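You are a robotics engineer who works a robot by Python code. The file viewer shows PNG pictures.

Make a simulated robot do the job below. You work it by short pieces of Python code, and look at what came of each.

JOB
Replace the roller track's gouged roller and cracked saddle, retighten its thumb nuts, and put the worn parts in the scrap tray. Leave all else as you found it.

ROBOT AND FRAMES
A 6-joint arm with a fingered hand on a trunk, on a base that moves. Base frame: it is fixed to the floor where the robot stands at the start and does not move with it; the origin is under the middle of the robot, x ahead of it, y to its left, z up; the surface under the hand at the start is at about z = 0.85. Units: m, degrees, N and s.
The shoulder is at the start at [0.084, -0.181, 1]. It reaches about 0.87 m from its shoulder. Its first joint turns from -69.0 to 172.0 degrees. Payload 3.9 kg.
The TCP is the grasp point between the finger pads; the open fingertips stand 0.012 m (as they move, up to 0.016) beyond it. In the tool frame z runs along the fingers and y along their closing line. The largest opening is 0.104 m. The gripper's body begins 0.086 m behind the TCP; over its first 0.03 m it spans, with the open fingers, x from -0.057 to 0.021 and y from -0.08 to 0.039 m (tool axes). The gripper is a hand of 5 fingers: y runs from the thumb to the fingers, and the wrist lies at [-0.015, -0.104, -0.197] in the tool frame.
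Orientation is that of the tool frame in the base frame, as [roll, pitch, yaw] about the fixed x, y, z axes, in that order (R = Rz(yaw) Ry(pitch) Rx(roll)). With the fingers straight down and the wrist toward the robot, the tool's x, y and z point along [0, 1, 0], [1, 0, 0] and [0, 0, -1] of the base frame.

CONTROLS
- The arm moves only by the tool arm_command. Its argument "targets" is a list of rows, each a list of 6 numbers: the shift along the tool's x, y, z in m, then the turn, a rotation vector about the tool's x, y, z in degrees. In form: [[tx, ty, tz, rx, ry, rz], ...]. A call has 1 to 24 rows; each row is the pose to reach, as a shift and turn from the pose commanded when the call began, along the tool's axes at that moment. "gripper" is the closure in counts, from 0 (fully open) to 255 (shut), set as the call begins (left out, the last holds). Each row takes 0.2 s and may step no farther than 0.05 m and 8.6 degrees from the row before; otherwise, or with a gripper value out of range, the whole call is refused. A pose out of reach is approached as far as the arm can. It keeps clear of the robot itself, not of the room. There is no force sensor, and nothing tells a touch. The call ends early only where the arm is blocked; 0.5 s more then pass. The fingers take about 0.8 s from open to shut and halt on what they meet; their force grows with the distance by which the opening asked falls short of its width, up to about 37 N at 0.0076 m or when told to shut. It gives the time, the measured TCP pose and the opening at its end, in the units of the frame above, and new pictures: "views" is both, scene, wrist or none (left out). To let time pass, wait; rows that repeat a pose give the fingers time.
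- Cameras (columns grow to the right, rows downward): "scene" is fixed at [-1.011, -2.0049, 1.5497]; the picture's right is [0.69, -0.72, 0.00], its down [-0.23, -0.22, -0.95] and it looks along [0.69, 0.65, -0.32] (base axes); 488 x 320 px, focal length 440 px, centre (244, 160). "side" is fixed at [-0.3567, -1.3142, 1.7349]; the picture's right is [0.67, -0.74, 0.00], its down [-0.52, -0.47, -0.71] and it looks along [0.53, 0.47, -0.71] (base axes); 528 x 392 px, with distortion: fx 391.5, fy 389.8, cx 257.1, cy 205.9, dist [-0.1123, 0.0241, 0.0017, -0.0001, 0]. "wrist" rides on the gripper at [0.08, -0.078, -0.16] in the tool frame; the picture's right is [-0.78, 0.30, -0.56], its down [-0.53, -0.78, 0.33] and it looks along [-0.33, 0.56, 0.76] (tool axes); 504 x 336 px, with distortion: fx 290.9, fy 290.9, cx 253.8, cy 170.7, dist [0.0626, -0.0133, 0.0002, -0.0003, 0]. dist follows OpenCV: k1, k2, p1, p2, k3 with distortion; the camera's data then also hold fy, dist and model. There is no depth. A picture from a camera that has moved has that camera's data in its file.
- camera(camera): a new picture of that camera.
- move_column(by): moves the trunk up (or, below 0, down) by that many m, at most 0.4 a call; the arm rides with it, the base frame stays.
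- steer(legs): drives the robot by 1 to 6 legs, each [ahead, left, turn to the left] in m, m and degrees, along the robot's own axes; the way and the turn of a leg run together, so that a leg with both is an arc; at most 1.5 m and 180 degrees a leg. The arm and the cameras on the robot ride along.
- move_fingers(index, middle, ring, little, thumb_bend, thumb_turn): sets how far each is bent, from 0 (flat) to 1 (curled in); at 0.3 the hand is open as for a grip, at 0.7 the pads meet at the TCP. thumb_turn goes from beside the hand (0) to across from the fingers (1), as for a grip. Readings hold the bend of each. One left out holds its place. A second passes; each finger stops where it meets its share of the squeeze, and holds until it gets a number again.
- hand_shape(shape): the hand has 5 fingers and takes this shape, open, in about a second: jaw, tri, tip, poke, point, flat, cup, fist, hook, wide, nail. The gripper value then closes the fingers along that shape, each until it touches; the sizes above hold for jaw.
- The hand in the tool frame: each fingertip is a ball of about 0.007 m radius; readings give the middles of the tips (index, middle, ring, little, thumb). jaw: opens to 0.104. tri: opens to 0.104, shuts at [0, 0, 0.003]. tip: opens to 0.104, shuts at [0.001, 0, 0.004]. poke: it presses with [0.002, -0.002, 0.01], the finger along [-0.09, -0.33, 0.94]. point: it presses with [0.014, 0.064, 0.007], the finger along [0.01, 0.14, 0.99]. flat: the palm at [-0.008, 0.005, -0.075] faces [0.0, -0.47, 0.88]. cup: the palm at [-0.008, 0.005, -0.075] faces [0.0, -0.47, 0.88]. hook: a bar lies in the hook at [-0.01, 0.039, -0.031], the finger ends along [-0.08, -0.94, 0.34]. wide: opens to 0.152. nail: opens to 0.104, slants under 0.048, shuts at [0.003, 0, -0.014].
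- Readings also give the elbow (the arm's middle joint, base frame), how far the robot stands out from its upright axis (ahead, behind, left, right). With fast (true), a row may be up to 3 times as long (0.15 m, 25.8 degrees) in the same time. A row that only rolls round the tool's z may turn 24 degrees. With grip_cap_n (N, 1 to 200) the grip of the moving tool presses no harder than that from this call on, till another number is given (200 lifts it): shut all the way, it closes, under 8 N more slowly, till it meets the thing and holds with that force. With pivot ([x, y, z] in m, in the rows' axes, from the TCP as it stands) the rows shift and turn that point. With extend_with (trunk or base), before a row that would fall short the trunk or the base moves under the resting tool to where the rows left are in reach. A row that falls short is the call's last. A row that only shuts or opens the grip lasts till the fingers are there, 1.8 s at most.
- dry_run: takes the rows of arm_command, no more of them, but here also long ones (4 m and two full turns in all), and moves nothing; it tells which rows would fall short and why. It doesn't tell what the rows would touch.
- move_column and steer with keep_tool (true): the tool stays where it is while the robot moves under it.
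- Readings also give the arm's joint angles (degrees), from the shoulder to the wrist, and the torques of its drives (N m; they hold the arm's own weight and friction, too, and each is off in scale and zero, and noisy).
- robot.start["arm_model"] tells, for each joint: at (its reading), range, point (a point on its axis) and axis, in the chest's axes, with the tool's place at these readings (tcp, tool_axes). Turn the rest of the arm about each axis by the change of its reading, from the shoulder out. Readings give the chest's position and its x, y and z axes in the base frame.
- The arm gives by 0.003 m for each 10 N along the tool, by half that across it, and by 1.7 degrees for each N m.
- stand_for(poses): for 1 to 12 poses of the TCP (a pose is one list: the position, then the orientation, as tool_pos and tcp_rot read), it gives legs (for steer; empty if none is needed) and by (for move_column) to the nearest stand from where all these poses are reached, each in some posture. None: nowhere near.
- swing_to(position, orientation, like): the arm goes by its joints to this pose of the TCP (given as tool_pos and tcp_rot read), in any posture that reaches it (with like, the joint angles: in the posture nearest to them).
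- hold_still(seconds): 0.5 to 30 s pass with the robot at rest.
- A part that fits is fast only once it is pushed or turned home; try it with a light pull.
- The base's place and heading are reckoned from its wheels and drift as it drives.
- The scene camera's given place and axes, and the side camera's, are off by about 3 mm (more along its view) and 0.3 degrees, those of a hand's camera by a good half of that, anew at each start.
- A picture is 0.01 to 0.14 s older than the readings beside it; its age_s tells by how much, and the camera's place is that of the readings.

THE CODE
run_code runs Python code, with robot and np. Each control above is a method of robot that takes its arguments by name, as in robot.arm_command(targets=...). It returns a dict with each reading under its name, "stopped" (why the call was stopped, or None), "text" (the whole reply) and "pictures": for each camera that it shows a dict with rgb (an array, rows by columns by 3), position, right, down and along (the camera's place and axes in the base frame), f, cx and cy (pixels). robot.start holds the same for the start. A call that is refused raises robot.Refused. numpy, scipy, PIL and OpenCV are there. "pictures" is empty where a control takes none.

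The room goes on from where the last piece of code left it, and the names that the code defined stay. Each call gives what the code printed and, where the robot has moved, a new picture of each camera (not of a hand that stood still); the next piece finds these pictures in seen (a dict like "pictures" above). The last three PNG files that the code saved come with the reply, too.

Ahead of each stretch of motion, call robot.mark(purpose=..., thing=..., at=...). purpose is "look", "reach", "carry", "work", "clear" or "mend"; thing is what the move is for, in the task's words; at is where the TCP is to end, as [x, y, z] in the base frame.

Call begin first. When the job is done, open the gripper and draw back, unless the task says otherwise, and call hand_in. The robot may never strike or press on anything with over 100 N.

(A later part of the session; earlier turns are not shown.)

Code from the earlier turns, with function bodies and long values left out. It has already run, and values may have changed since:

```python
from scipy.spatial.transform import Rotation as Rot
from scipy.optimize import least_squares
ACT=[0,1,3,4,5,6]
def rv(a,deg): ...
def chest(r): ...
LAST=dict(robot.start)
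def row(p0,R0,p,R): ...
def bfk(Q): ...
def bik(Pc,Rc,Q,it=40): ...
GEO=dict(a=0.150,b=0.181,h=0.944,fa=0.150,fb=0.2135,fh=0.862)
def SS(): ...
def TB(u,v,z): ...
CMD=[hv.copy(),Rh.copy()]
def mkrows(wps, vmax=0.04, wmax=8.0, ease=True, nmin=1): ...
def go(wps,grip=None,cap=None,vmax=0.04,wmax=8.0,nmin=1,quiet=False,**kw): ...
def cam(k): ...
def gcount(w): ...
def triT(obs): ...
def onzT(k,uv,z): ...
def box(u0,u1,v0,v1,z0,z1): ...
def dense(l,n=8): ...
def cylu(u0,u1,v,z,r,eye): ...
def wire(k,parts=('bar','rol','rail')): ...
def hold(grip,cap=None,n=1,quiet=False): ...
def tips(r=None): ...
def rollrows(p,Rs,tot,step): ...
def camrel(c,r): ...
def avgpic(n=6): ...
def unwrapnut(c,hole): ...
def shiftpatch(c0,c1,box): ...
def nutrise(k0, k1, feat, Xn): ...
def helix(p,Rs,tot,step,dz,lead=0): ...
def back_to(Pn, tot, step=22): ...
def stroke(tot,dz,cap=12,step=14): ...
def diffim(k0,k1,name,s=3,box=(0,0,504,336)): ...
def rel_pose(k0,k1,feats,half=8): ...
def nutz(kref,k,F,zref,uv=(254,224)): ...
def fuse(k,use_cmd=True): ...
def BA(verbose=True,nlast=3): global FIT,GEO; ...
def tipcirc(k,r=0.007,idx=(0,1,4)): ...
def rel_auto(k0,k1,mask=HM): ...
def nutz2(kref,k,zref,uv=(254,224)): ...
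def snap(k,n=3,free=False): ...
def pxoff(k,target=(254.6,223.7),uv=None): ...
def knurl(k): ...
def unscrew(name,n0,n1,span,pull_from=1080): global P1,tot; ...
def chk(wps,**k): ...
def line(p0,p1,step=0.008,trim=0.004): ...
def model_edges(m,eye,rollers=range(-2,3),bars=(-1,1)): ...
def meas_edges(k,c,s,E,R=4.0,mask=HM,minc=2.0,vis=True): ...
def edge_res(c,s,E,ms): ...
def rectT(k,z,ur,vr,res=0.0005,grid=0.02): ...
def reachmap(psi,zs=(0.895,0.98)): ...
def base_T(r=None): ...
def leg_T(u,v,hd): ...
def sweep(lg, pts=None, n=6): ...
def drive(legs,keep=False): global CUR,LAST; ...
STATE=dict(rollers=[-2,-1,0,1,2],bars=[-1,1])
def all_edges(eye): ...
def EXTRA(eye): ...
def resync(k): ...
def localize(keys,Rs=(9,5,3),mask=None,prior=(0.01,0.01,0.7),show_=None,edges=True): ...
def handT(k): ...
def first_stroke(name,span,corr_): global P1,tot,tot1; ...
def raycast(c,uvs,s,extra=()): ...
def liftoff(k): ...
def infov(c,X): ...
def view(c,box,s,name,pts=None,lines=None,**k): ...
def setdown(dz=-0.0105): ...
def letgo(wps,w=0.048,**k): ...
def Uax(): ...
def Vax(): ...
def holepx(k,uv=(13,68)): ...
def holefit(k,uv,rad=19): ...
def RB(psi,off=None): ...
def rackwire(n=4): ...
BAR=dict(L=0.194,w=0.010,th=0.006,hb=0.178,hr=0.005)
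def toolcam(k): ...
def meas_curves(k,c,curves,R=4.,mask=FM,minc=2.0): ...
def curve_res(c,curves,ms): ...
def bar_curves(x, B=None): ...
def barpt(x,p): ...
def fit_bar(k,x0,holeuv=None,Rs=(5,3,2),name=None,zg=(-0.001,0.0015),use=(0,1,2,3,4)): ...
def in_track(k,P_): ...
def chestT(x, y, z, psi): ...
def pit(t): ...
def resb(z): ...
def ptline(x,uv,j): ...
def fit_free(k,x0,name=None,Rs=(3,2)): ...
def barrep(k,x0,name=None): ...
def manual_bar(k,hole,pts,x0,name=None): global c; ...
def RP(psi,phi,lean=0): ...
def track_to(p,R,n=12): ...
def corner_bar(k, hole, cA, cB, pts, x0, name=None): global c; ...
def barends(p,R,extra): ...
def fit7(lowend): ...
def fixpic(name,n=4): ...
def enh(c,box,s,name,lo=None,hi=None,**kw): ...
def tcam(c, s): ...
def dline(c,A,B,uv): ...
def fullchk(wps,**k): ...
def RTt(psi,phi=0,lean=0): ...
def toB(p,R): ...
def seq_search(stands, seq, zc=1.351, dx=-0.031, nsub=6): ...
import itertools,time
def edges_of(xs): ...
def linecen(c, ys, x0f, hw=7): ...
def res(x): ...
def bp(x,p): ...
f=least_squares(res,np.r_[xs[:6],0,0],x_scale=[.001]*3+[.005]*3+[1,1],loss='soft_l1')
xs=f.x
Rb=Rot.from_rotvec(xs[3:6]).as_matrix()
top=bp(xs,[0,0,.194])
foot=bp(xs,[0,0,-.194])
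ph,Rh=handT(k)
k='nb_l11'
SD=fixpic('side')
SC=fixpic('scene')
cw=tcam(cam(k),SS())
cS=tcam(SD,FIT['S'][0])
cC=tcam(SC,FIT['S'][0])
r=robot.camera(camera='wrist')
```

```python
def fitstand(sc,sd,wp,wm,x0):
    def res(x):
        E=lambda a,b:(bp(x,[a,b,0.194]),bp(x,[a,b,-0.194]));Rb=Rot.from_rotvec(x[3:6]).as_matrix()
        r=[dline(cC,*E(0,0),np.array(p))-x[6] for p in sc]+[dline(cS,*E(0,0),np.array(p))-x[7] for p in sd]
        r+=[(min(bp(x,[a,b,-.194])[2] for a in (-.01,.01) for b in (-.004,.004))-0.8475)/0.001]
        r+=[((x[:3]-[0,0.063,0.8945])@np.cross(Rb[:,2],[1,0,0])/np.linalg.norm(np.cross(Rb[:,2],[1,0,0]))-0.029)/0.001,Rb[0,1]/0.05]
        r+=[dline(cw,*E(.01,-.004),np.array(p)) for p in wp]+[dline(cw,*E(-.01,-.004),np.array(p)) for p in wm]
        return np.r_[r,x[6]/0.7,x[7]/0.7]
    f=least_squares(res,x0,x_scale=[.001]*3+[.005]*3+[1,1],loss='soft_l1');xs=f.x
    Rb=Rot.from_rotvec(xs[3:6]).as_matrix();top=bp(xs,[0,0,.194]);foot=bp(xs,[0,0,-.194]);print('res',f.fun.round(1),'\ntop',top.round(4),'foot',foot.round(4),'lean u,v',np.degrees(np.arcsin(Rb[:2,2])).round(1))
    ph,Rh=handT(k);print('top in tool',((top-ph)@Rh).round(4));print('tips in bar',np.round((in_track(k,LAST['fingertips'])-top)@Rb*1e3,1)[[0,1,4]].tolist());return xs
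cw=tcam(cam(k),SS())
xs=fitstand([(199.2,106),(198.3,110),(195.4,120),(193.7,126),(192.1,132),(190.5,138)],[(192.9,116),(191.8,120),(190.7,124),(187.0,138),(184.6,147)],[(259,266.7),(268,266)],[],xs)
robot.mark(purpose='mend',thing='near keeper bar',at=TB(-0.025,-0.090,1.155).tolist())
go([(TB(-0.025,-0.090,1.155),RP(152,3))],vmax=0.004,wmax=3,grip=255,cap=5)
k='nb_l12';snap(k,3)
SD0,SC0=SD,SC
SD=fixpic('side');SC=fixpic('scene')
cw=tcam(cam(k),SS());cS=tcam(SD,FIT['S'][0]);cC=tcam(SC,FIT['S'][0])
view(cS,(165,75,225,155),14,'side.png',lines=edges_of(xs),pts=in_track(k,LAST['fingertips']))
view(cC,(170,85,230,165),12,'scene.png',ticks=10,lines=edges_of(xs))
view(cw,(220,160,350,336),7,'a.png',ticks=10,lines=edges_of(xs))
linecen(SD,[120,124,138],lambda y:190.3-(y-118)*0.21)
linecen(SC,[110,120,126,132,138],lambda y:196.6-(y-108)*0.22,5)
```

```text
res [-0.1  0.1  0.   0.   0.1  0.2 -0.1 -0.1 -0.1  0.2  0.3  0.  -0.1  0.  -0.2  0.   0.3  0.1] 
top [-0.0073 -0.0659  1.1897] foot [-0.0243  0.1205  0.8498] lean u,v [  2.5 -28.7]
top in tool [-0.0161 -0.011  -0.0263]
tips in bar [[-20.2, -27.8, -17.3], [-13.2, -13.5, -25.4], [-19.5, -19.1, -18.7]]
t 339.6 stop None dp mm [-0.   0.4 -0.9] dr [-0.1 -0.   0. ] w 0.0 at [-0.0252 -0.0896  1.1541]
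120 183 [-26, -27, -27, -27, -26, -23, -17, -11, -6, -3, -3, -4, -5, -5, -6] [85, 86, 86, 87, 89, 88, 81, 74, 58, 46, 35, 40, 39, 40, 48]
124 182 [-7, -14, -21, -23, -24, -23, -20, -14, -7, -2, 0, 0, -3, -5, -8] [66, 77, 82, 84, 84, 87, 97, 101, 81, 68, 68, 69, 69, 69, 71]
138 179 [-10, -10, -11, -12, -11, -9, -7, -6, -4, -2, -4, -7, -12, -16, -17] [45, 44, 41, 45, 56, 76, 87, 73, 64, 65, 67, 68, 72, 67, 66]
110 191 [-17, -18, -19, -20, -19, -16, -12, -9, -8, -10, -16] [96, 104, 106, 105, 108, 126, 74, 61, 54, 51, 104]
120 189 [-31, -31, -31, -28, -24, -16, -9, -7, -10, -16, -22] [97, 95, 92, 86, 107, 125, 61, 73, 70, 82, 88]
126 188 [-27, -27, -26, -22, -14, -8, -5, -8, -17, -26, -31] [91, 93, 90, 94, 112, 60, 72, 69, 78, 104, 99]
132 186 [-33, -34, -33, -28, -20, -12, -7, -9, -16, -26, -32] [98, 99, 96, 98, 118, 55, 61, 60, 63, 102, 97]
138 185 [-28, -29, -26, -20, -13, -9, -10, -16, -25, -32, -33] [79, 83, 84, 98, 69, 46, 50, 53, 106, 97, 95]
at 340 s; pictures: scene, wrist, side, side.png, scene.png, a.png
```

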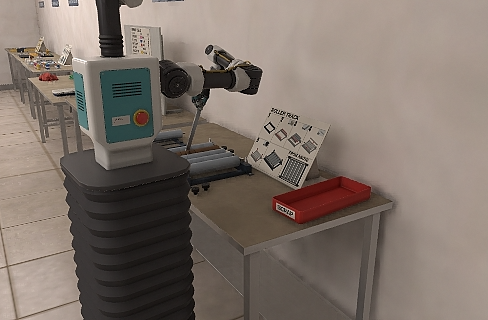

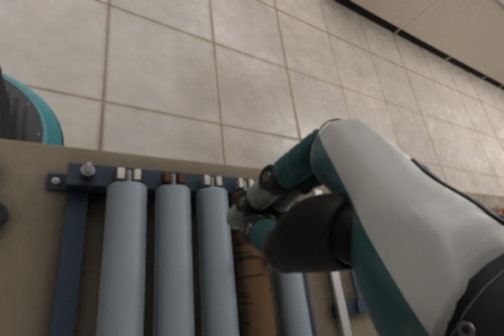

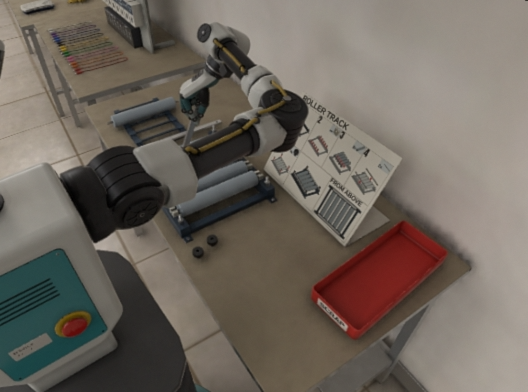

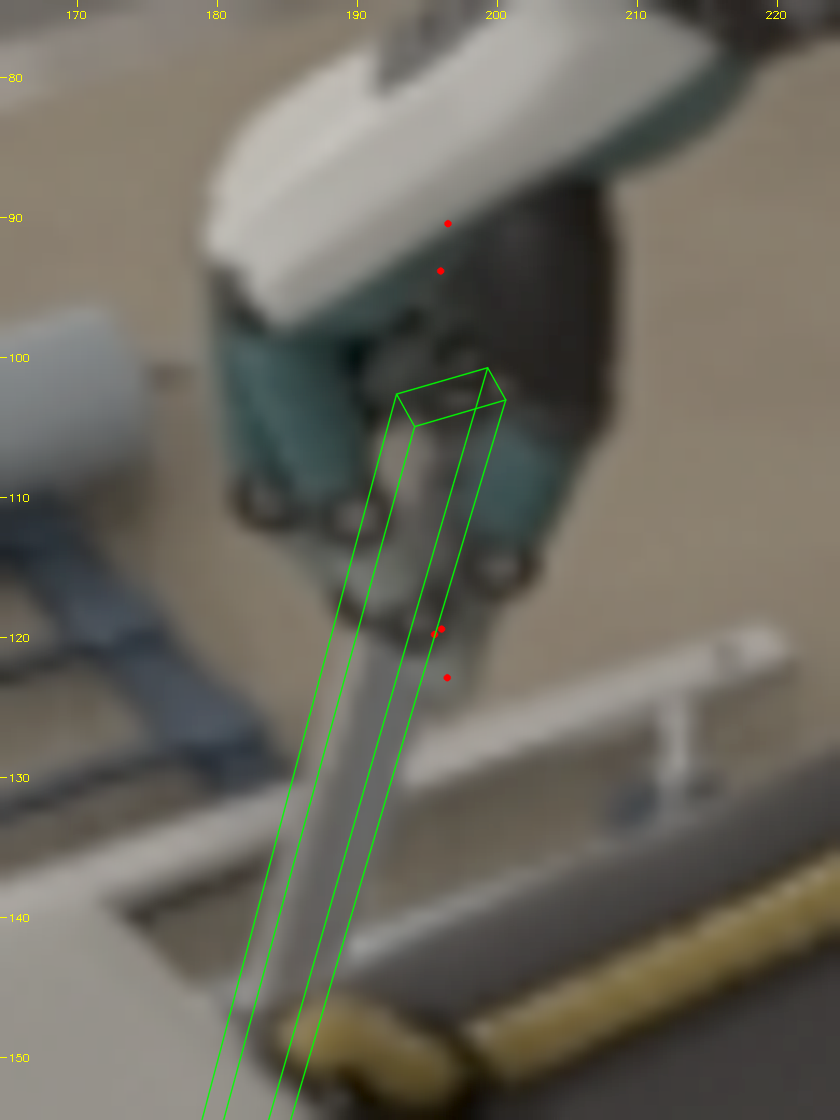

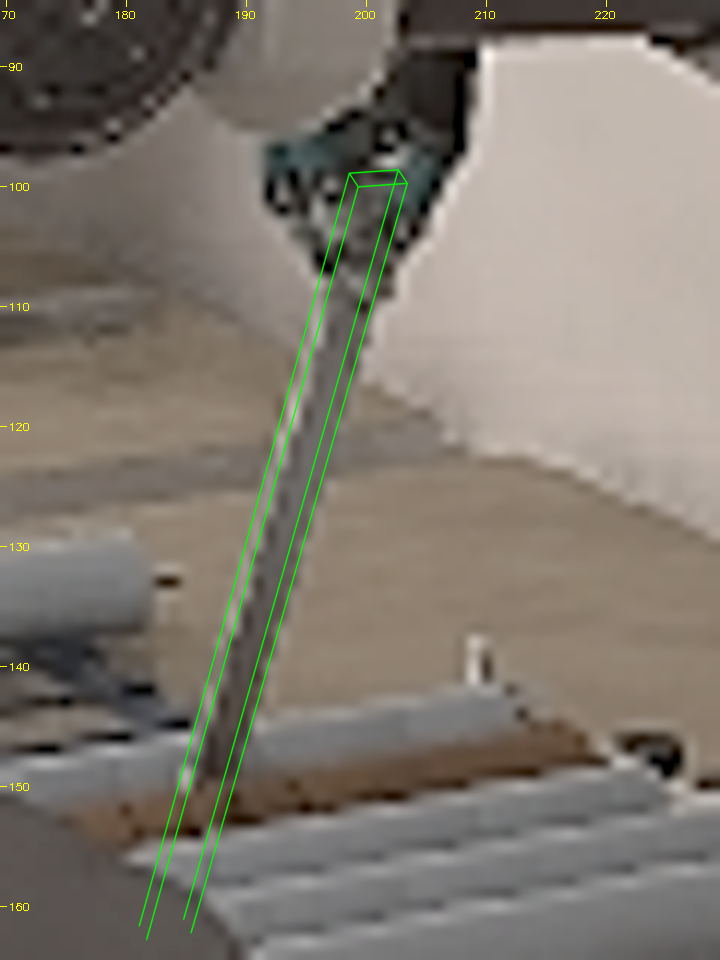

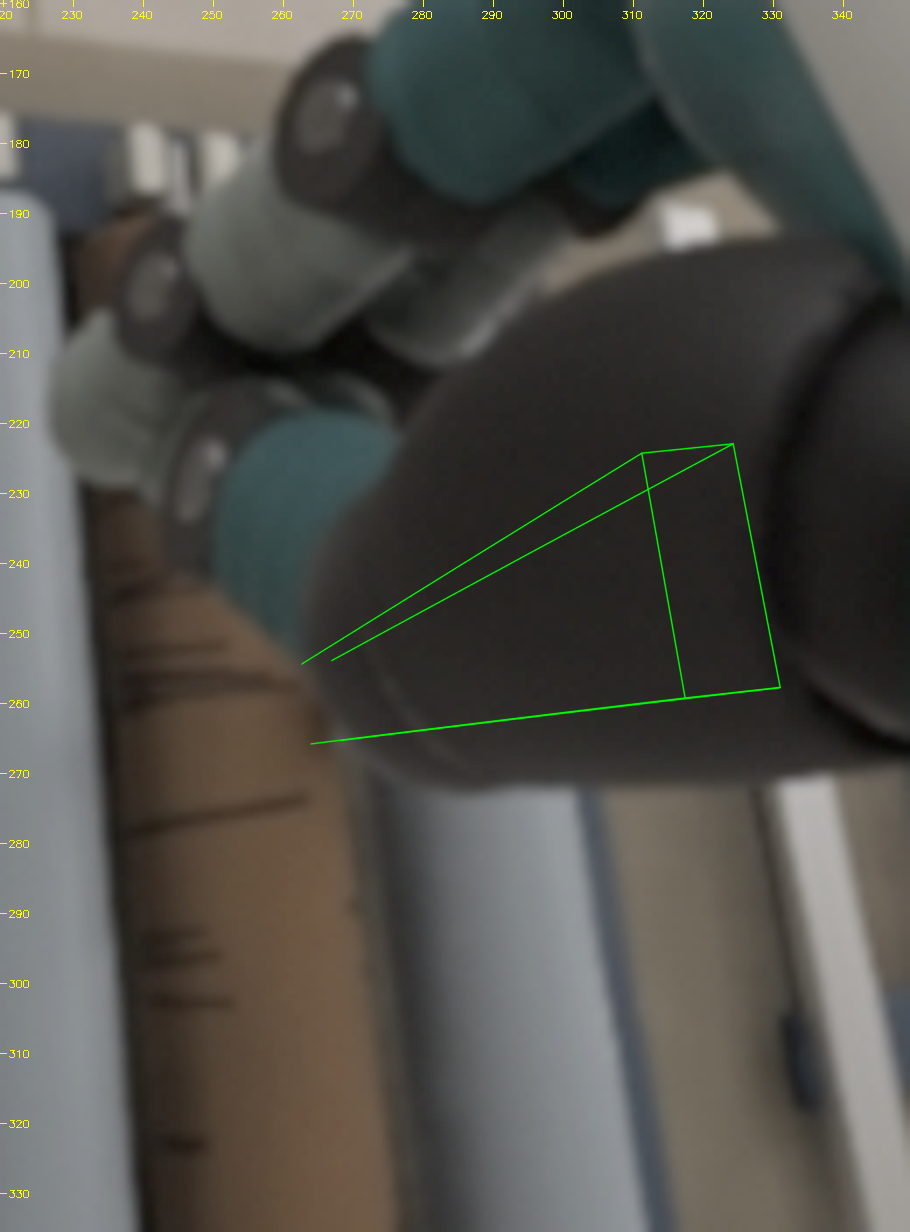

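```python
def armpts(q,b,zc=1.351):
    # arm joints and hand corners in the track frame for a base pose b=(u,v,hd)
    p,Rr,pts,axs=bfk(np.array(q,float)[None]);Rz=rv([0,0,1],b[2]);C=np.array([b[0],b[1],zc])-0.031*Rz[:,0]
    H=np.array([[0,0,0.012],[0.02,0.07,0],[-0.055,0.07,0],[0,-0.068,0],[0.08,-0.078,-0.16],[-0.058,0.04,-0.08],[0.024,0.04,-0.08],[0,-0.08,-0.1]])
    J=pts[0][[1,2,4]];L=np.concatenate([np.linspace(J[0],J[1],8),np.linspace(J[1],J[2],8),np.linspace(J[2],p[0],8)])
    return L@Rz.T+C,(p[0]+H@Rr[0].T)@Rz.T+C
def segd(P,A,B):
    t=np.clip((P-A)@(B-A)/((B-A)@(B-A)),0,1);return np.linalg.norm(P-(A+t[:,None]*(B-A)),axis=1)
def arc_poses(b0,b1,n=12):
    t=np.radians(b1[2]-b0[2]);d=(rv([0,0,1],-b0[2])@np.array([b1[0]-b0[0],b1[1]-b0[1],0]))[:2]
    V=lambda t:np.eye(2) if abs(t)<1e-4 else np.array([[np.sin(t),-(1-np.cos(t))],[1-np.cos(t),np.sin(t)]])/t
    l=np.linalg.solve(V(t),d);return [tuple(np.array(b0[:2])+(rv([0,0,1],b0[2])@np.r_[V(t*f)@l*f,0])[:2])+(b0[2]+np.degrees(t)*f,) for f in np.linspace(0,1,n)]
def qpath(wps,**k):
    q=np.array(LAST['joint angles']);ch=chest(LAST);out=[]
    for p,R in mkrows(wps,**k):
        Q,e,pts=bik((ch[1].T@(p-ch[0]))[None],(ch[1].T@R)[None],q[None]);q=Q[0];out.append(q)
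    return out
top=bp(xs,[0,0,.194]);foot=bp(xs,[0,0,-.194]);m=xs[:3];Rb=Rot.from_rotvec(xs[3:6]).as_matrix();print(m,base_T())
G=RTt(0,-61);axd=Rb[:,2]
stands=list(itertools.product([-0.52,-0.55,-0.58,-0.61],np.arange(0.15,0.45,0.025),np.arange(15,45,5)))
w,Q,E=seq_search(stands,[(m-G[:,2]*0.12,G),(m,G),(m+axd*0.09,G),([0.02,0.25,1.08],RTt(90)),([0.033,0.331,0.868],RTt(90)),([0.0,0.2,1.0],RTt(90)),([0.0,0.064,0.9],RTt(90))])
for i in np.argsort(-w)[:8]: print(np.round(stands[i],3),round(w[i]),Q[i][[1,4,6]].round().tolist(),E[i][[1,4]].round(2).tolist())
```

```text
[-0.0158  0.0273  1.0197] (np.float64(-0.5079801084460615), np.float64(-0.5054808861019847), np.float64(94.14129458640312))
[-0.61   0.275 35.   ] 16 [[4.0, 26.0, 95.0, -41.0, -90.0, 10.0], [40.0, 20.0, 48.0, 50.0, -77.0, -73.0], [11.0, 54.0, 66.0, 90.0, -78.0, -80.0]] [[-0.38, 0.04, 1.06], [-0.25, 0.17, 1.13]]
[-0.61  0.25 35.  ] 15 [[7.0, 21.0, 93.0, -45.0, -89.0, 8.0], [43.0, 17.0, 44.0, 48.0, -75.0, -73.0], [12.0, 52.0, 69.0, 87.0, -78.0, -76.0]] [[-0.38, 0.05, 1.05], [-0.25, 0.16, 1.14]]
[-0.55  0.3  30.  ] 14 [[-3.0, 21.0, 104.0, -45.0, -89.0, 6.0], [27.0, 17.0, 70.0, 49.0, -82.0, -65.0], [-0.0, 58.0, 80.0, 94.0, -73.0, -76.0]] [[-0.38, 0.05, 1.04], [-0.26, 0.15, 1.08]]
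[-0.58  0.3  30.  ] 14 [[2.0, 22.0, 98.0, -44.0, -87.0, 6.0], [35.0, 17.0, 58.0, 48.0, -81.0, -71.0], [11.0, 52.0, 70.0, 88.0, -80.0, -79.0]] [[-0.39, 0.06, 1.05], [-0.26, 0.17, 1.11]]
[-0.61   0.225 35.   ] 13 [[9.0, 17.0, 91.0, -49.0, -89.0, 7.0], [46.0, 15.0, 38.0, 46.0, -73.0, -73.0], [13.0, 50.0, 71.0, 83.0, -78.0, -73.0]] [[-0.38, 0.05, 1.05], [-0.25, 0.16, 1.15]]
[-0.61   0.325 30.   ] 13 [[4.0, 27.0, 93.0, -39.0, -84.0, 8.0], [43.0, 19.0, 42.0, 50.0, -78.0, -79.0], [24.0, 49.0, 52.0, 81.0, -87.0, -89.0]] [[-0.39, 0.07, 1.06], [-0.26, 0.2, 1.15]]
[-0.55  0.35 25.  ] 13 [[-2.0, 24.0, 103.0, -41.0, -84.0, 5.0], [29.0, 16.0, 67.0, 50.0, -85.0, -71.0], [11.0, 52.0, 70.0, 88.0, -84.0, -84.0]] [[-0.39, 0.08, 1.05], [-0.26, 0.18, 1.09]]
[-0.55   0.275 30.   ] 13 [[0.0, 16.0, 103.0, -49.0, -88.0, 4.0], [29.0, 13.0, 68.0, 46.0, -82.0, -65.0], [1.0, 55.0, 83.0, 90.0, -73.0, -72.0]] [[-0.38, 0.06, 1.04], [-0.26, 0.15, 1.09]]
at 340 s; pictures: none, as the robot has not moved
```

```python
B1=(-0.56,0.29,30);b0=base_T()
for end in [((-0.16,-0.04,1.23),(110,0)),((-0.20,-0.02,1.2),(94,-10)),((-0.20,0.0,1.2),(80,-25)),((-0.17,-0.03,1.2),(75,-35))]:
    wps=[(TB(-0.03,-0.112,1.205),RP(152,3)),(TB(-0.07,-0.105,1.225),RP(148,3)),(TB(*end[0]),RP(*end[1]))]
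    print(end,chk(wps));qs=qpath(wps)
    print('  retreat clear',np.round([segd(armpts(q,b0)[1],top,foot).min() for q in qs],3))
    for b in arc_poses(b0,B1,9):
        L,H=armpts(qs[-1],b);print('   ',np.round(b,2),'arm',segd(L,top,foot).min().round(3),'hand',segd(H,top,foot).min().round(3),'tcp',L[-1].round(2),'elbow',L[8].round(2))
```

```text
((-0.16, -0.04, 1.23), (110, 0)) {'margin': 22.3, 'elbow': -0.353, 'err': 0.0333, 'q': [1.0, 108.0, 122.0, 93.0, -46.0, 20.0]}
  retreat clear [0.049 0.049 0.07  0.079 0.09  0.109 0.125 0.137 0.148]
    [-0.51 -0.51 94.14] arm 0.167 hand 0.148 tcp [-0.17 -0.04  1.23] elbow [-0.02 -0.43  1.45]
    [-0.56 -0.42 86.12] arm 0.17 hand 0.145 tcp [-0.16 -0.    1.23] elbow [-0.07 -0.41  1.45]
    [-0.61 -0.32 78.11] arm 0.177 hand 0.147 tcp [-0.15  0.03  1.23] elbow [-0.12 -0.39  1.45]
    [-0.63 -0.22 70.09] arm 0.184 hand 0.151 tcp [-0.13  0.07  1.23] elbow [-0.16 -0.35  1.45]
    [-0.65 -0.12 62.07] arm 0.193 hand 0.159 tcp [-0.11  0.1   1.23] elbow [-0.2  -0.31  1.45]
    [-0.65 -0.01 54.05] arm 0.204 hand 0.167 tcp [-0.09  0.12  1.23] elbow [-0.23 -0.27  1.45]
    [-0.63  0.09 46.04] arm 0.215 hand 0.177 tcp [-0.06  0.15  1.23] elbow [-0.25 -0.22  1.45]
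    [-0.6   0.19 38.02] arm 0.228 hand 0.188 tcp [-0.03  0.17  1.23] elbow [-0.27 -0.17  1.45]
    [-0.56  0.29 30.  ] arm 0.241 hand 0.2 tcp [0.01 0.19 1.23] elbow [-0.28 -0.12  1.45]
((-0.2, -0.02, 1.2), (94, -10)) {'margin': 14.9, 'elbow': -0.296, 'err': 0.0319, 'q': [-18.0, 129.0, 129.0, 58.0, -38.0, 74.0]}
  retreat clear [0.049 0.051 0.071 0.084 0.095 0.112 0.129 0.139 0.16  0.183 0.187]
    [-0.51 -0.51 94.14] arm 0.203 hand 0.187 tcp [-0.21 -0.02  1.2 ] elbow [-0.08 -0.37  1.54]
    [-0.56 -0.42 86.12] arm 0.205 hand 0.194 tcp [-0.2   0.02  1.2 ] elbow [-0.12 -0.34  1.54]
    [-0.61 -0.32 78.11] arm 0.209 hand 0.197 tcp [-0.18  0.06  1.2 ] elbow [-0.16 -0.31  1.54]
    [-0.63 -0.22 70.09] arm 0.214 hand 0.2 tcp [-0.16  0.1   1.2 ] elbow [-0.19 -0.27  1.54]
    [-0.65 -0.12 62.07] arm 0.221 hand 0.204 tcp [-0.14  0.13  1.2 ] elbow [-0.22 -0.23  1.54]
    [-0.65 -0.01 54.05] arm 0.229 hand 0.21 tcp [-0.1   0.17  1.2 ] elbow [-0.24 -0.18  1.54]
    [-0.63  0.09 46.04] arm 0.24 hand 0.218 tcp [-0.07  0.19  1.2 ] elbow [-0.25 -0.13  1.54]
    [-0.6   0.19 38.02] arm 0.252 hand 0.227 tcp [-0.03  0.21  1.2 ] elbow [-0.26 -0.09  1.54]
    [-0.56  0.29 30.  ] arm 0.266 hand 0.239 tcp [0.01 0.23 1.2 ] elbow [-0.26 -0.04  1.54]
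((-0.2, 0.0, 1.2), (80, -25)) {'margin': -8.6, 'elbow': -0.192, 'err': 0.0365, 'q': [-29.0, 156.0, 125.0, 62.0, -43.0, 95.0]}
  retreat clear [0.049 0.052 0.072 0.084 0.095 0.108 0.118 0.124 0.141 0.16  0.175 0.183 0.187]
    [-0.51 -0.51 94.14] arm 0.208 hand 0.187 tcp [-0.21 -0.    1.2 ] elbow [-0.21 -0.31  1.6 ]
    [-0.56 -0.42 86.12] arm 0.21 hand 0.195 tcp [-0.19  0.04  1.2 ] elbow [-0.24 -0.26  1.6 ]
    [-0.61 -0.32 78.11] arm 0.214 hand 0.204 tcp [-0.18  0.08  1.2 ] elbow [-0.26 -0.21  1.6 ]
    [-0.63 -0.22 70.09] arm 0.22 hand 0.211 tcp [-0.15  0.12  1.2 ] elbow [-0.28 -0.16  1.6 ]
    [-0.65 -0.12 62.07] arm 0.227 hand 0.218 tcp [-0.12  0.15  1.2 ] elbow [-0.29 -0.11  1.6 ]
    [-0.65 -0.01 54.05] arm 0.237 hand 0.228 tcp [-0.09  0.18  1.2 ] elbow [-0.29 -0.05  1.6 ]
    [-0.63  0.09 46.04] arm 0.248 hand 0.236 tcp [-0.06  0.21  1.2 ] elbow [-0.28  0.    1.6 ]
    [-0.6   0.19 38.02] arm 0.261 hand 0.246 tcp [-0.02  0.22  1.2 ] elbow [-0.27  0.06  1.6 ]
    [-0.56  0.29 30.  ] arm 0.276 hand 0.258 tcp [0.03 0.24 1.2 ] elbow [-0.25  0.11  1.6 ]
((-0.17, -0.03, 1.2), (75, -35)) {'margin': -9.4, 'elbow': -0.189, 'err': 0.0435, 'q': [-29.0, 156.0, 129.0, 63.0, -54.0, 95.0]}
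  retreat clear [0.049 0.052 0.073 0.085 0.097 0.111 0.122 0.127 0.122 0.131 0.138 0.142 0.145 0.147]
    [-0.51 -0.51 94.14] arm 0.172 hand 0.147 tcp [-0.18 -0.03  1.2 ] elbow [-0.21 -0.3   1.6 ]
    [-0.56 -0.42 86.12] arm 0.175 hand 0.157 tcp [-0.17  0.01  1.2 ] elbow [-0.24 -0.26  1.6 ]
    [-0.61 -0.32 78.11] arm 0.179 hand 0.167 tcp [-0.16  0.04  1.2 ] elbow [-0.27 -0.21  1.6 ]
    [-0.63 -0.22 70.09] arm 0.185 hand 0.175 tcp [-0.14  0.08  1.2 ] elbow [-0.28 -0.15  1.6 ]
    [-0.65 -0.12 62.07] arm 0.192 hand 0.182 tcp [-0.12  0.11  1.2 ] elbow [-0.29 -0.1   1.6 ]
    [-0.65 -0.01 54.05] arm 0.201 hand 0.191 tcp [-0.09  0.14  1.2 ] elbow [-0.29 -0.05  1.6 ]
    [-0.63  0.09 46.04] arm 0.212 hand 0.202 tcp [-0.06  0.16  1.2 ] elbow [-0.28  0.01  1.6 ]
    [-0.6   0.19 38.02] arm 0.225 hand 0.215 tcp [-0.02  0.18  1.2 ] elbow [-0.27  0.06  1.6 ]
    [-0.56  0.29 30.  ] arm 0.239 hand 0.229 tcp [0.01 0.2  1.2 ] elbow [-0.25  0.11  1.6 ]
at 340 s; pictures: none, as the robot has not moved
```

```python
for end in [((-0.17,0.0,1.2),(125,0)),((-0.2,0.03,1.2),(110,0)),((-0.22,0.05,1.18),(95,-5))]:
    wps=[(TB(-0.033,-0.097,1.182),RP(153,4)),(TB(-0.07,-0.088,1.205),RP(153,4)),(TB(-0.13,-0.04,1.215),RP(140,3)),(TB(*end[0]),RP(*end[1]))]
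    print(end,chk(wps));qs=qpath(wps);print(np.round(qs)[:,1].tolist())
    print('  retreat clear',np.round([segd(armpts(q,b0)[1],top,foot).min() for q in qs],3))
    for b in arc_poses(b0,B1,5):
        L,H=armpts(qs[-1],b);print('   ',np.round(b,2),'arm',segd(L,top,foot).min().round(3),'hand',segd(H,top,foot).min().round(3),'tcp',L[-1].round(2),'elbow',L[8].round(2))
```

```text
((-0.17, 0.0, 1.2), (125, 0)) {'margin': 15.7, 'elbow': -0.302, 'err': 0.0, 'q': [35.0, 50.0, 109.0, 70.0, -99.0, -7.0]}
[84.0, 82.0, 76.0, 69.0, 62.0, 54.0, 50.0]
  retreat clear [0.048 0.058 0.056 0.071 0.094 0.118 0.131]
    [-0.51 -0.51 94.14] arm 0.17 hand 0.131 tcp [-0.18 -0.    1.2 ] elbow [-0.09 -0.32  1.2 ]
    [-0.61 -0.32 78.11] arm 0.178 hand 0.137 tcp [-0.15  0.07  1.2 ] elbow [-0.15 -0.26  1.2 ]
    [-0.65 -0.12 62.07] arm 0.169 hand 0.151 tcp [-0.1   0.14  1.2 ] elbow [-0.19 -0.18  1.2 ]
    [-0.63  0.09 46.04] arm 0.171 hand 0.172 tcp [-0.04  0.18  1.2 ] elbow [-0.21 -0.09  1.2 ]
    [-0.56  0.29 30.  ] arm 0.183 hand 0.198 tcp [0.04 0.21 1.2 ] elbow [-0.21 -0.01  1.2 ]
((-0.2, 0.03, 1.2), (110, 0)) {'margin': 7.0, 'elbow': -0.254, 'err': 0.0, 'q': [40.0, 34.0, 109.0, 46.0, -108.0, 1.0]}
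[84.0, 82.0, 76.0, 69.0, 62.0, 56.0, 48.0, 39.0, 34.0]
  retreat clear [0.048 0.058 0.056 0.071 0.093 0.115 0.139 0.165 0.178]
    [-0.51 -0.51 94.14] arm 0.206 hand 0.178 tcp [-0.21  0.03  1.2 ] elbow [-0.16 -0.27  1.16]
    [-0.61 -0.32 78.11] arm 0.194 hand 0.184 tcp [-0.17  0.11  1.2 ] elbow [-0.21 -0.19  1.16]
    [-0.65 -0.12 62.07] arm 0.194 hand 0.197 tcp [-0.11  0.18  1.2 ] elbow [-0.23 -0.1   1.16]
    [-0.63  0.09 46.04] arm 0.203 hand 0.216 tcp [-0.03  0.23  1.2 ] elbow [-0.23 -0.01  1.16]
    [-0.56  0.29 30.  ] arm 0.215 hand 0.242 tcp [0.05 0.25 1.2 ] elbow [-0.2   0.08  1.16]
((-0.22, 0.05, 1.18), (95, -5)) {'margin': 4.3, 'elbow': -0.181, 'err': 0.0, 'q': [41.0, 17.0, 107.0, 14.0, -110.0, 0.0]}
[84.0, 82.0, 76.0, 69.0, 63.0, 57.0, 50.0, 41.0, 31.0, 21.0, 17.0]
  retreat clear [0.048 0.058 0.056 0.071 0.092 0.111 0.132 0.155 0.178 0.203 0.215]
    [-0.51 -0.51 94.14] arm 0.237 hand 0.215 tcp [-0.23  0.05  1.18] elbow [-0.25 -0.25  1.14]
    [-0.61 -0.32 78.11] arm 0.242 hand 0.216 tcp [-0.18  0.13  1.18] elbow [-0.29 -0.14  1.14]
    [-0.65 -0.12 62.07] arm 0.255 hand 0.225 tcp [-0.12  0.2   1.18] elbow [-0.29 -0.03  1.14]
    [-0.63  0.09 46.04] arm 0.263 hand 0.242 tcp [-0.03  0.25  1.18] elbow [-0.27  0.07  1.14]
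    [-0.56  0.29 30.  ] arm 0.27 hand 0.268 tcp [0.06 0.28 1.18] elbow [-0.21  0.17  1.14]
at 340 s; pictures: none, as the robot has not moved
```

```python
robot.mark(purpose='mend',thing='near keeper bar',at=TB(-0.17,0.0,1.2).tolist())
go([(TB(-0.033,-0.097,1.182),RP(153,4)),(TB(-0.075,-0.088,1.207),RP(153,4))],vmax=0.012)
go([(TB(-0.13,-0.04,1.215),RP(140,3)),(TB(-0.17,0.0,1.2),RP(122,0))],grip=gcount(0.05))
k='nb_l13';snap(k,3)
SD=fixpic('side');SC=fixpic('scene')
cw=tcam(cam(k),SS());cS=tcam(SD,FIT['S'][0]);cC=tcam(SC,FIT['S'][0])
view(cS,(165,75,225,175),12,'side.png',lines=edges_of(xs))
view(cC,(170,85,230,165),12,'scene.png',ticks=10,lines=edges_of(xs))
linecen(SC,[104,110,120,126,132,138],lambda y:196.6-(y-108)*0.22,5)
```

```text
t 341.7 stop None dp mm [ 0.3 -2.2 -1.1] dr [ 0.1 -0.1  0. ] w 0.0 at [-0.0741 -0.09    1.2059]
t 343.4 stop None dp mm [ 0.9 -1.1 -0.7] dr [ 0.2  0.1 -0.1] w 0.0505 at [-0.1688 -0.0008  1.1993]
104 192 [-11, -10, -9, -8, -8, -8, -7, -7, -7, -7, -7] [36, 26, 25, 26, 25, 25, 25, 25, 26, 26, 26]
110 191 [-18, -18, -19, -18, -17, -14, -10, -8, -6, -6, -6] [99, 103, 106, 103, 100, 156, 77, 56, 61, 35, 31]
120 189 [-30, -30, -29, -27, -21, -12, -7, -5, -10, -18, -23] [97, 95, 92, 86, 108, 89, 69, 74, 78, 91, 89]
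126 188 [-27, -27, -25, -21, -14, -7, -5, -11, -20, -29, -32] [91, 92, 91, 98, 108, 60, 72, 67, 92, 102, 99]
132 186 [-33, -34, -32, -27, -19, -11, -7, -8, -17, -27, -32] [98, 98, 95, 98, 143, 51, 63, 62, 77, 104, 96]
138 185 [-29, -29, -26, -19, -12, -8, -9, -16, -26, -32, -34] [80, 84, 84, 102, 73, 45, 50, 53, 106, 97, 96]
at 343 s; pictures: scene, wrist, side, side.png, scene.png
```

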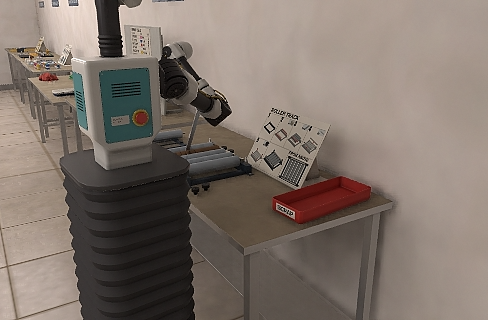

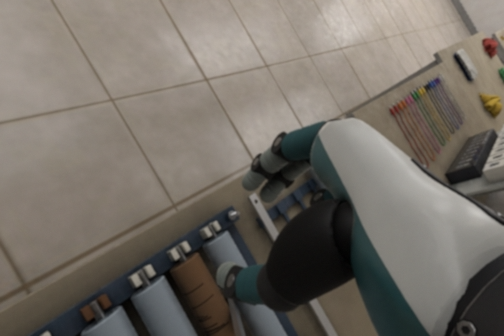

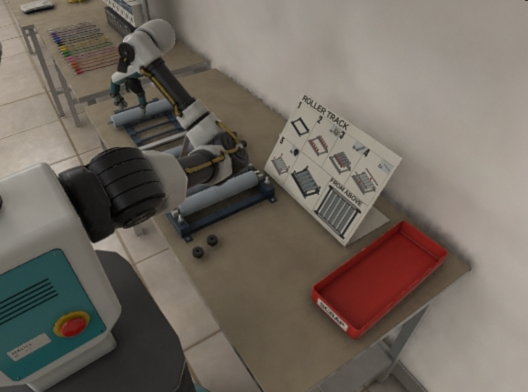

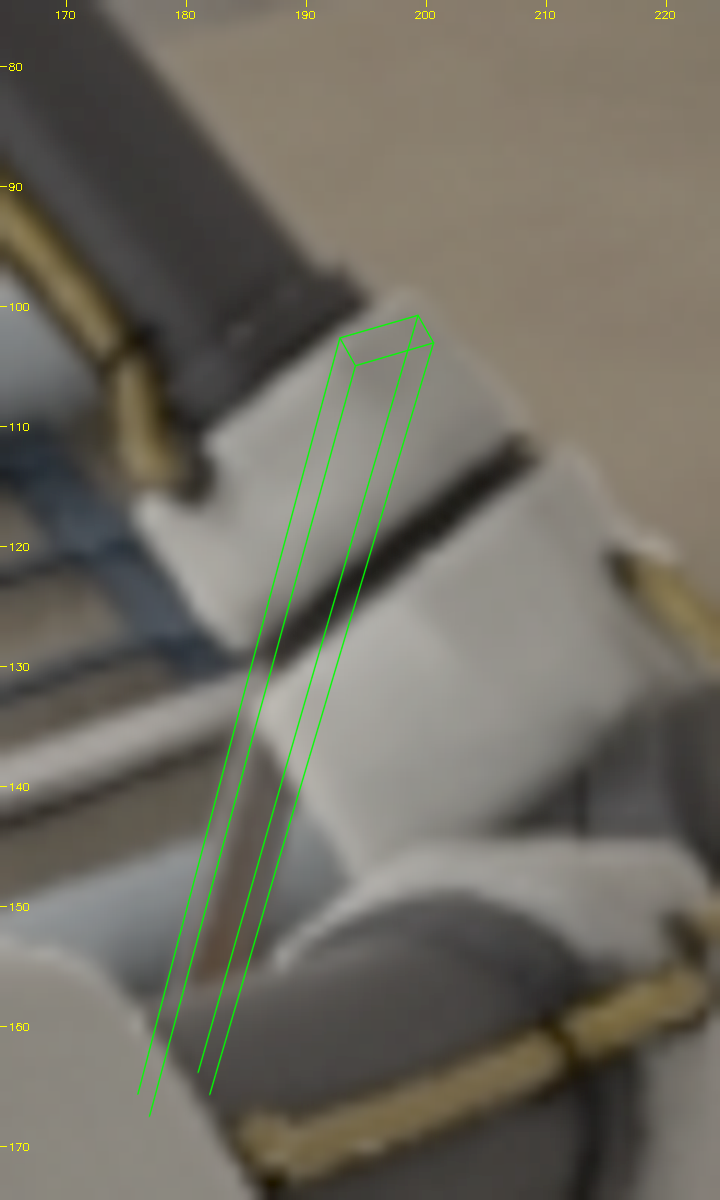

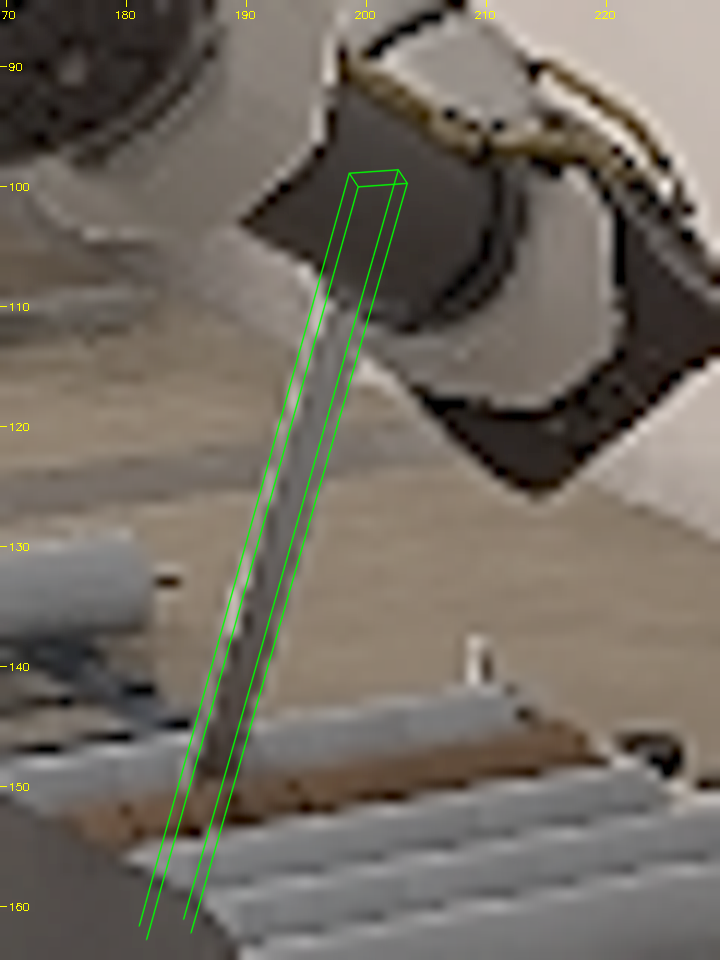

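```python
lg=leg_T(*B1);print(lg);sweep(lg,n=4)
robot.mark(purpose='mend',thing='near keeper bar',at=TB(0.04,0.21,1.2).tolist())
drive([lg])
k='nb_m0';snap(k,3);resync(k);localize(k,show_='a.png')
SD=fixpic('side');SC=fixpic('scene')
cw=tcam(cam(k),SS());cS=tcam(SD,FIT['S'][0]);cC=tcam(SC,FIT['S'][0])
view(cS,(165,75,225,175),12,'side.png',lines=edges_of(xs))
view(cC,(170,85,230,165),12,'scene.png',ticks=10,lines=edges_of(xs))
```

```text
[0.7152297064214234, 0.44123218938623704, -64.14129458640312]
[-0.508 -0.505] [[-0.17, 0.0, 1.2]]
[-0.626 -0.253] [[-0.127, 0.094, 1.2]]
[-0.644  0.025] [[-0.053, 0.166, 1.2]]
[-0.56  0.29] [[0.042, 0.206, 1.2]]
t 348.9 stop None base [-0.561  0.284 29.441] tcp [0.043  0.1986 1.1987] dp [ 3.3  2.9 -1.3] dr [ 0.19 -0.36  0.54] w 0.0505
resync [ 3.2  1.9 -0.6] 0.52
stand 6 shift [-4.13 -5.65 -0.37] sd [1.51 1.06 0.23] n [63] med 0.3 pn [[0.0, 0.0, 0.1]]
at 349 s; pictures: scene, wrist, side, a.png, side.png, scene.png
```

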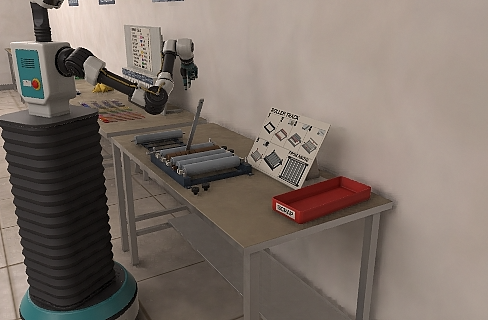

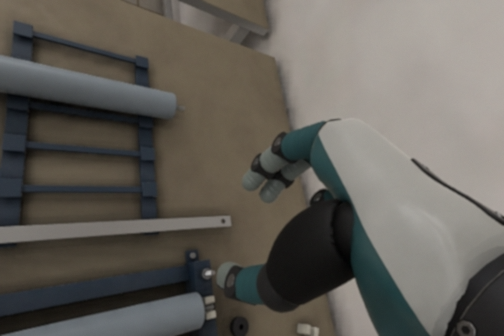

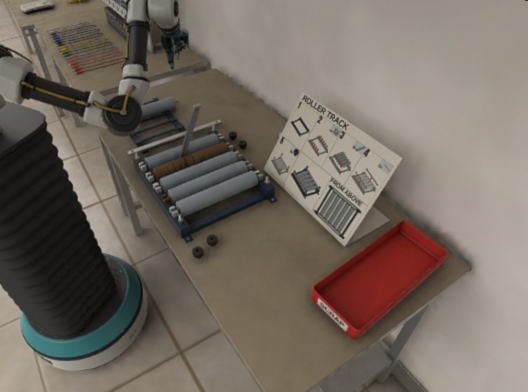

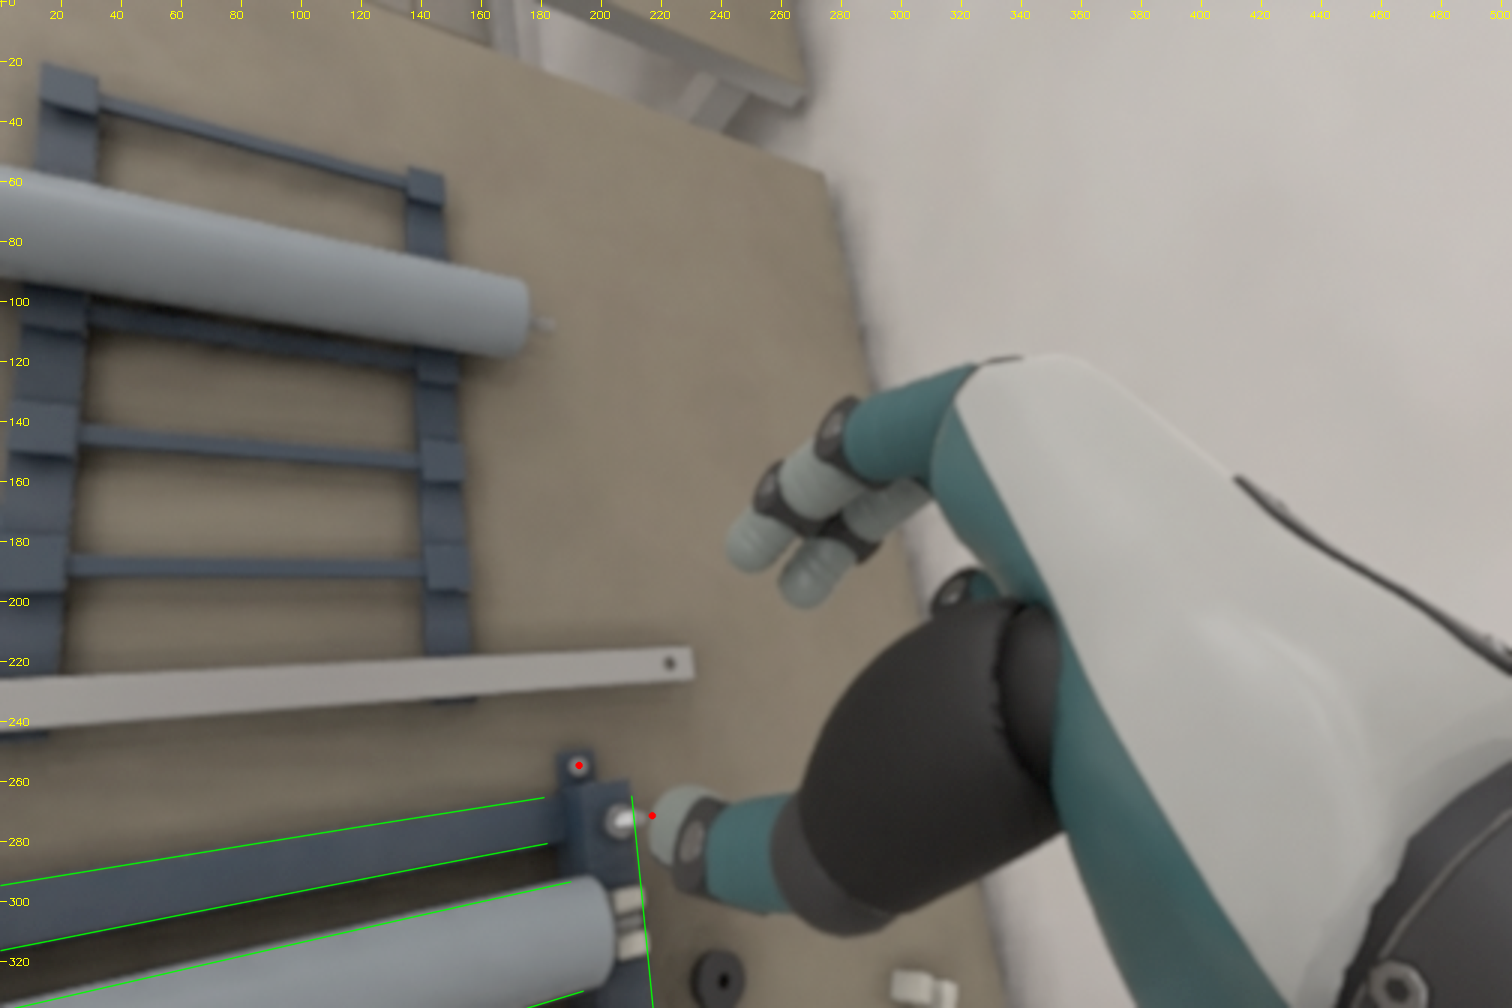

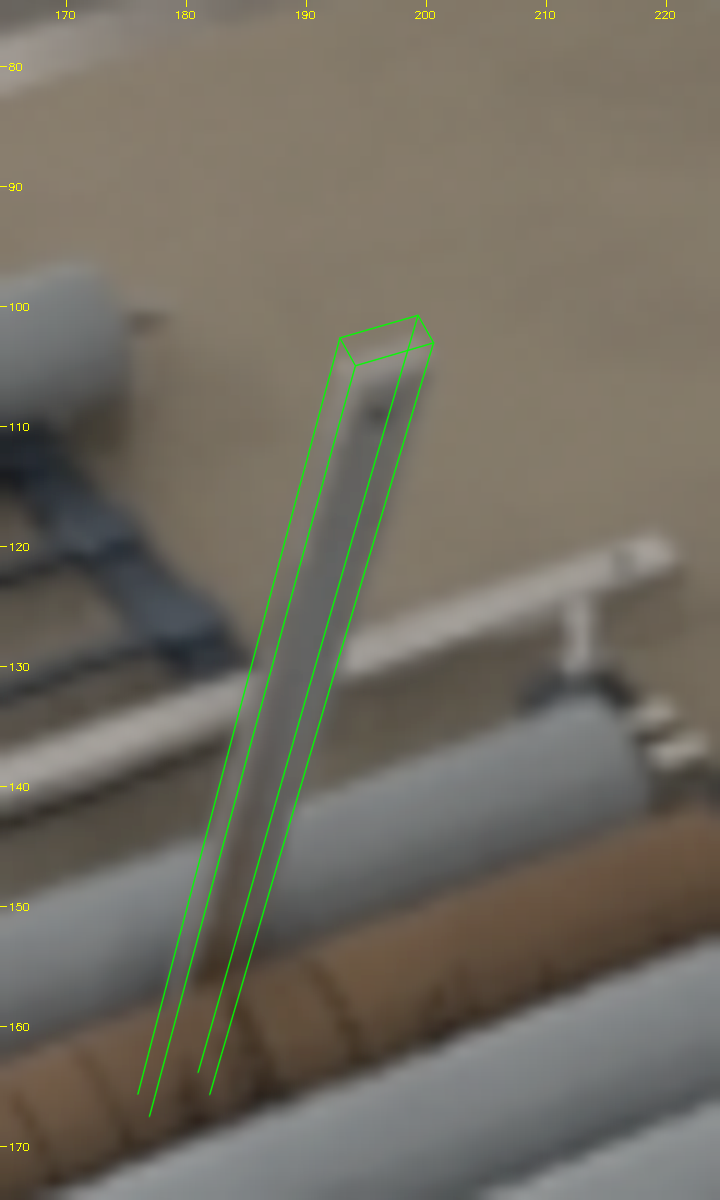

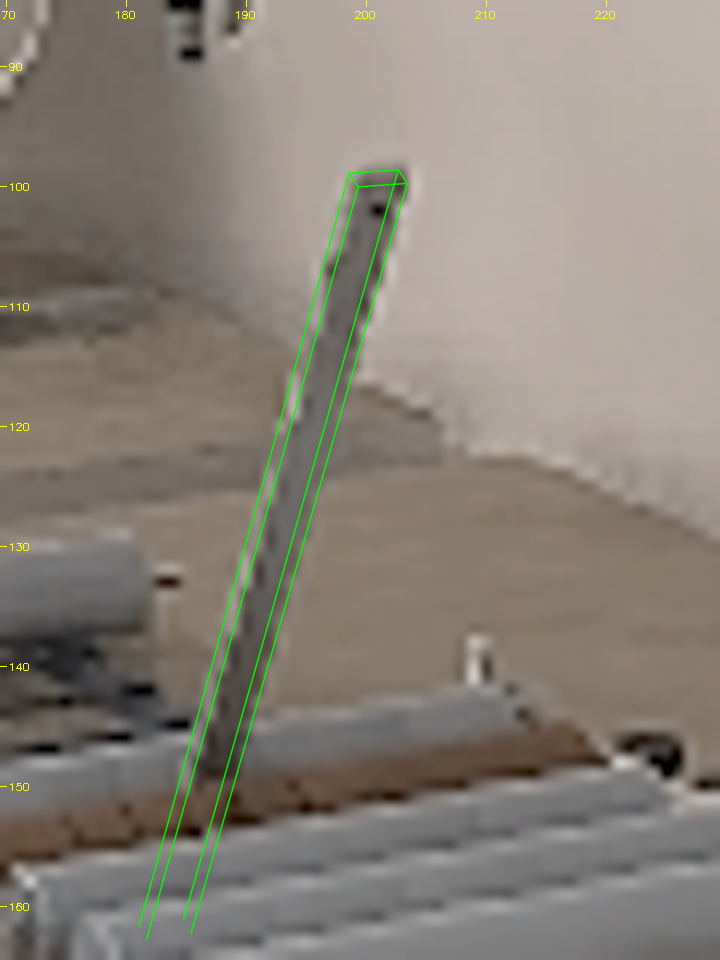

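```python
Rb=Rot.from_rotvec(xs[3:6]).as_matrix();m=xs[:3].copy();G=np.c_[-Rb[:,2],Rb[:,0],-Rb[:,1]]
wps=[toB(m-G[:,2]*0.15+[0.01,0,0.03],RTt(10,-48)),toB(m-G[:,2]*0.06,G)]
print(chk(wps));qs=qpath(wps);b=base_T()
print(np.round([[segd(armpts(q,b)[0],top,foot).min(),segd(armpts(q,b)[1],top,foot).min(),armpts(q,b)[1][:,2].min()] for q in qs],3).tolist());print(np.round(qs)[:,ACT].tolist())
d=robot.dry_run(targets=[row(CMD[0],CMD[1],p,R) for p,R in mkrows(wps)]);print(d['text'])
```

```text
{'margin': -0.2, 'elbow': -0.054, 'err': 0.0, 'q': [7.0, 9.0, 103.0, -55.0, -91.0, -5.0]}
[[0.187, 0.19, 1.186], [0.197, 0.186, 1.177], [0.21, 0.182, 1.169], [0.215, 0.179, 1.16], [0.206, 0.176, 1.149], [0.197, 0.174, 1.139], [0.187, 0.173, 1.13], [0.179, 0.168, 1.121], [0.17, 0.159, 1.113], [0.15, 0.138, 1.098], [0.114, 0.102, 1.071], [0.078, 0.066, 1.044], [0.061, 0.049, 1.031]]
[[33.0, 50.0, 113.0, 64.0, -99.0, -2.0], [30.0, 47.0, 118.0, 54.0, -103.0, 0.0], [29.0, 41.0, 121.0, 41.0, -108.0, -0.0], [29.0, 33.0, 122.0, 26.0, -113.0, -5.0], [28.0, 24.0, 122.0, 8.0, -115.0, -12.0], [27.0, 17.0, 121.0, -8.0, -113.0, -18.0], [25.0, 11.0, 119.0, -22.0, -109.0, -22.0], [23.0, 6.0, 117.0, -34.0, -104.0, -23.0], [21.0, 2.0, 114.0, -44.0, -98.0, -21.0], [18.0, 2.0, 111.0, -50.0, -94.0, -17.0], [13.0, 5.0, 109.0, -52.0, -93.0, -13.0], [9.0, 8.0, 105.0, -54.0, -91.0, -8.0], [7.0, 9.0, 103.0, -55.0, -91.0, -5.0]]
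every row is in reach
fingertips at the last pose, as now bent (base frame): [[0.293, -0.438, 1.038], [0.292, -0.446, 1.053], [0.267, -0.394, 1.097], [0.266, -0.393, 1.11], [0.229, -0.424, 1.048]]
at 349 s; pictures: scene, wrist, side
```

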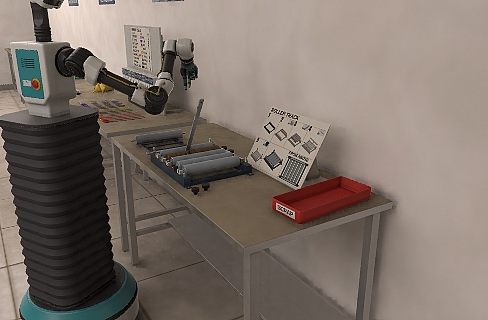

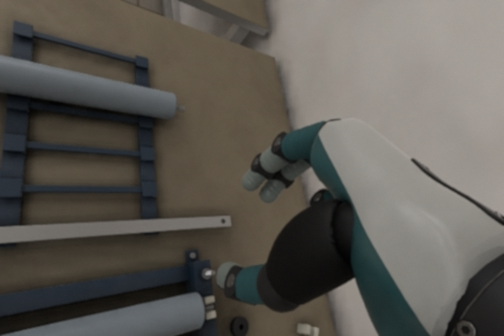

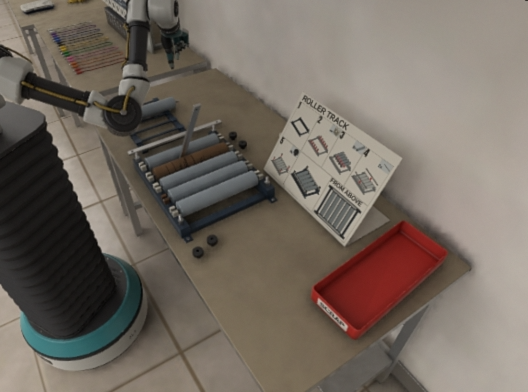

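```python
wps=[toB([0.045,0.16,1.11],RTt(28,-28)),toB(m-G[:,2]*0.10+[0.012,0,0.005],RTt(6,-54)),toB(m-G[:,2]*0.06,G)]
print(chk(wps));qs=qpath(wps)
print(np.round([[segd(armpts(q,b)[0],top,foot).min(),segd(armpts(q,b)[1],top,foot).min(),armpts(q,b)[1][:,2].min()] for q in qs],3).tolist())
robot.mark(purpose='reach',thing='near keeper bar',at=TB(*m).tolist())
go(wps)
k='nb_m1';snap(k,3);cw=tcam(cam(k),SS())
view(cw,(0,0,504,336),3,'a.png',lines=edges_of(xs),ticks=20)
```

```text
{'margin': 13.9, 'elbow': -0.082, 'err': 0.0, 'q': [7.0, 9.0, 103.0, -55.0, -91.0, -5.0]}
[[0.185, 0.187, 1.182], [0.191, 0.175, 1.165], [0.202, 0.164, 1.149], [0.196, 0.153, 1.132], [0.181, 0.142, 1.116], [0.167, 0.132, 1.101], [0.151, 0.126, 1.09], [0.136, 0.121, 1.08], [0.121, 0.11, 1.071], [0.107, 0.096, 1.062], [0.079, 0.067, 1.043], [0.061, 0.049, 1.031]]
t 352.4 stop None dp mm [ 2.8  2.7 -0.8] dr [ 0.  -0.1  0. ] w 0.0505 at [-0.0138  0.0833  1.0478]
at 352 s; pictures: scene, wrist, side, a.png
```

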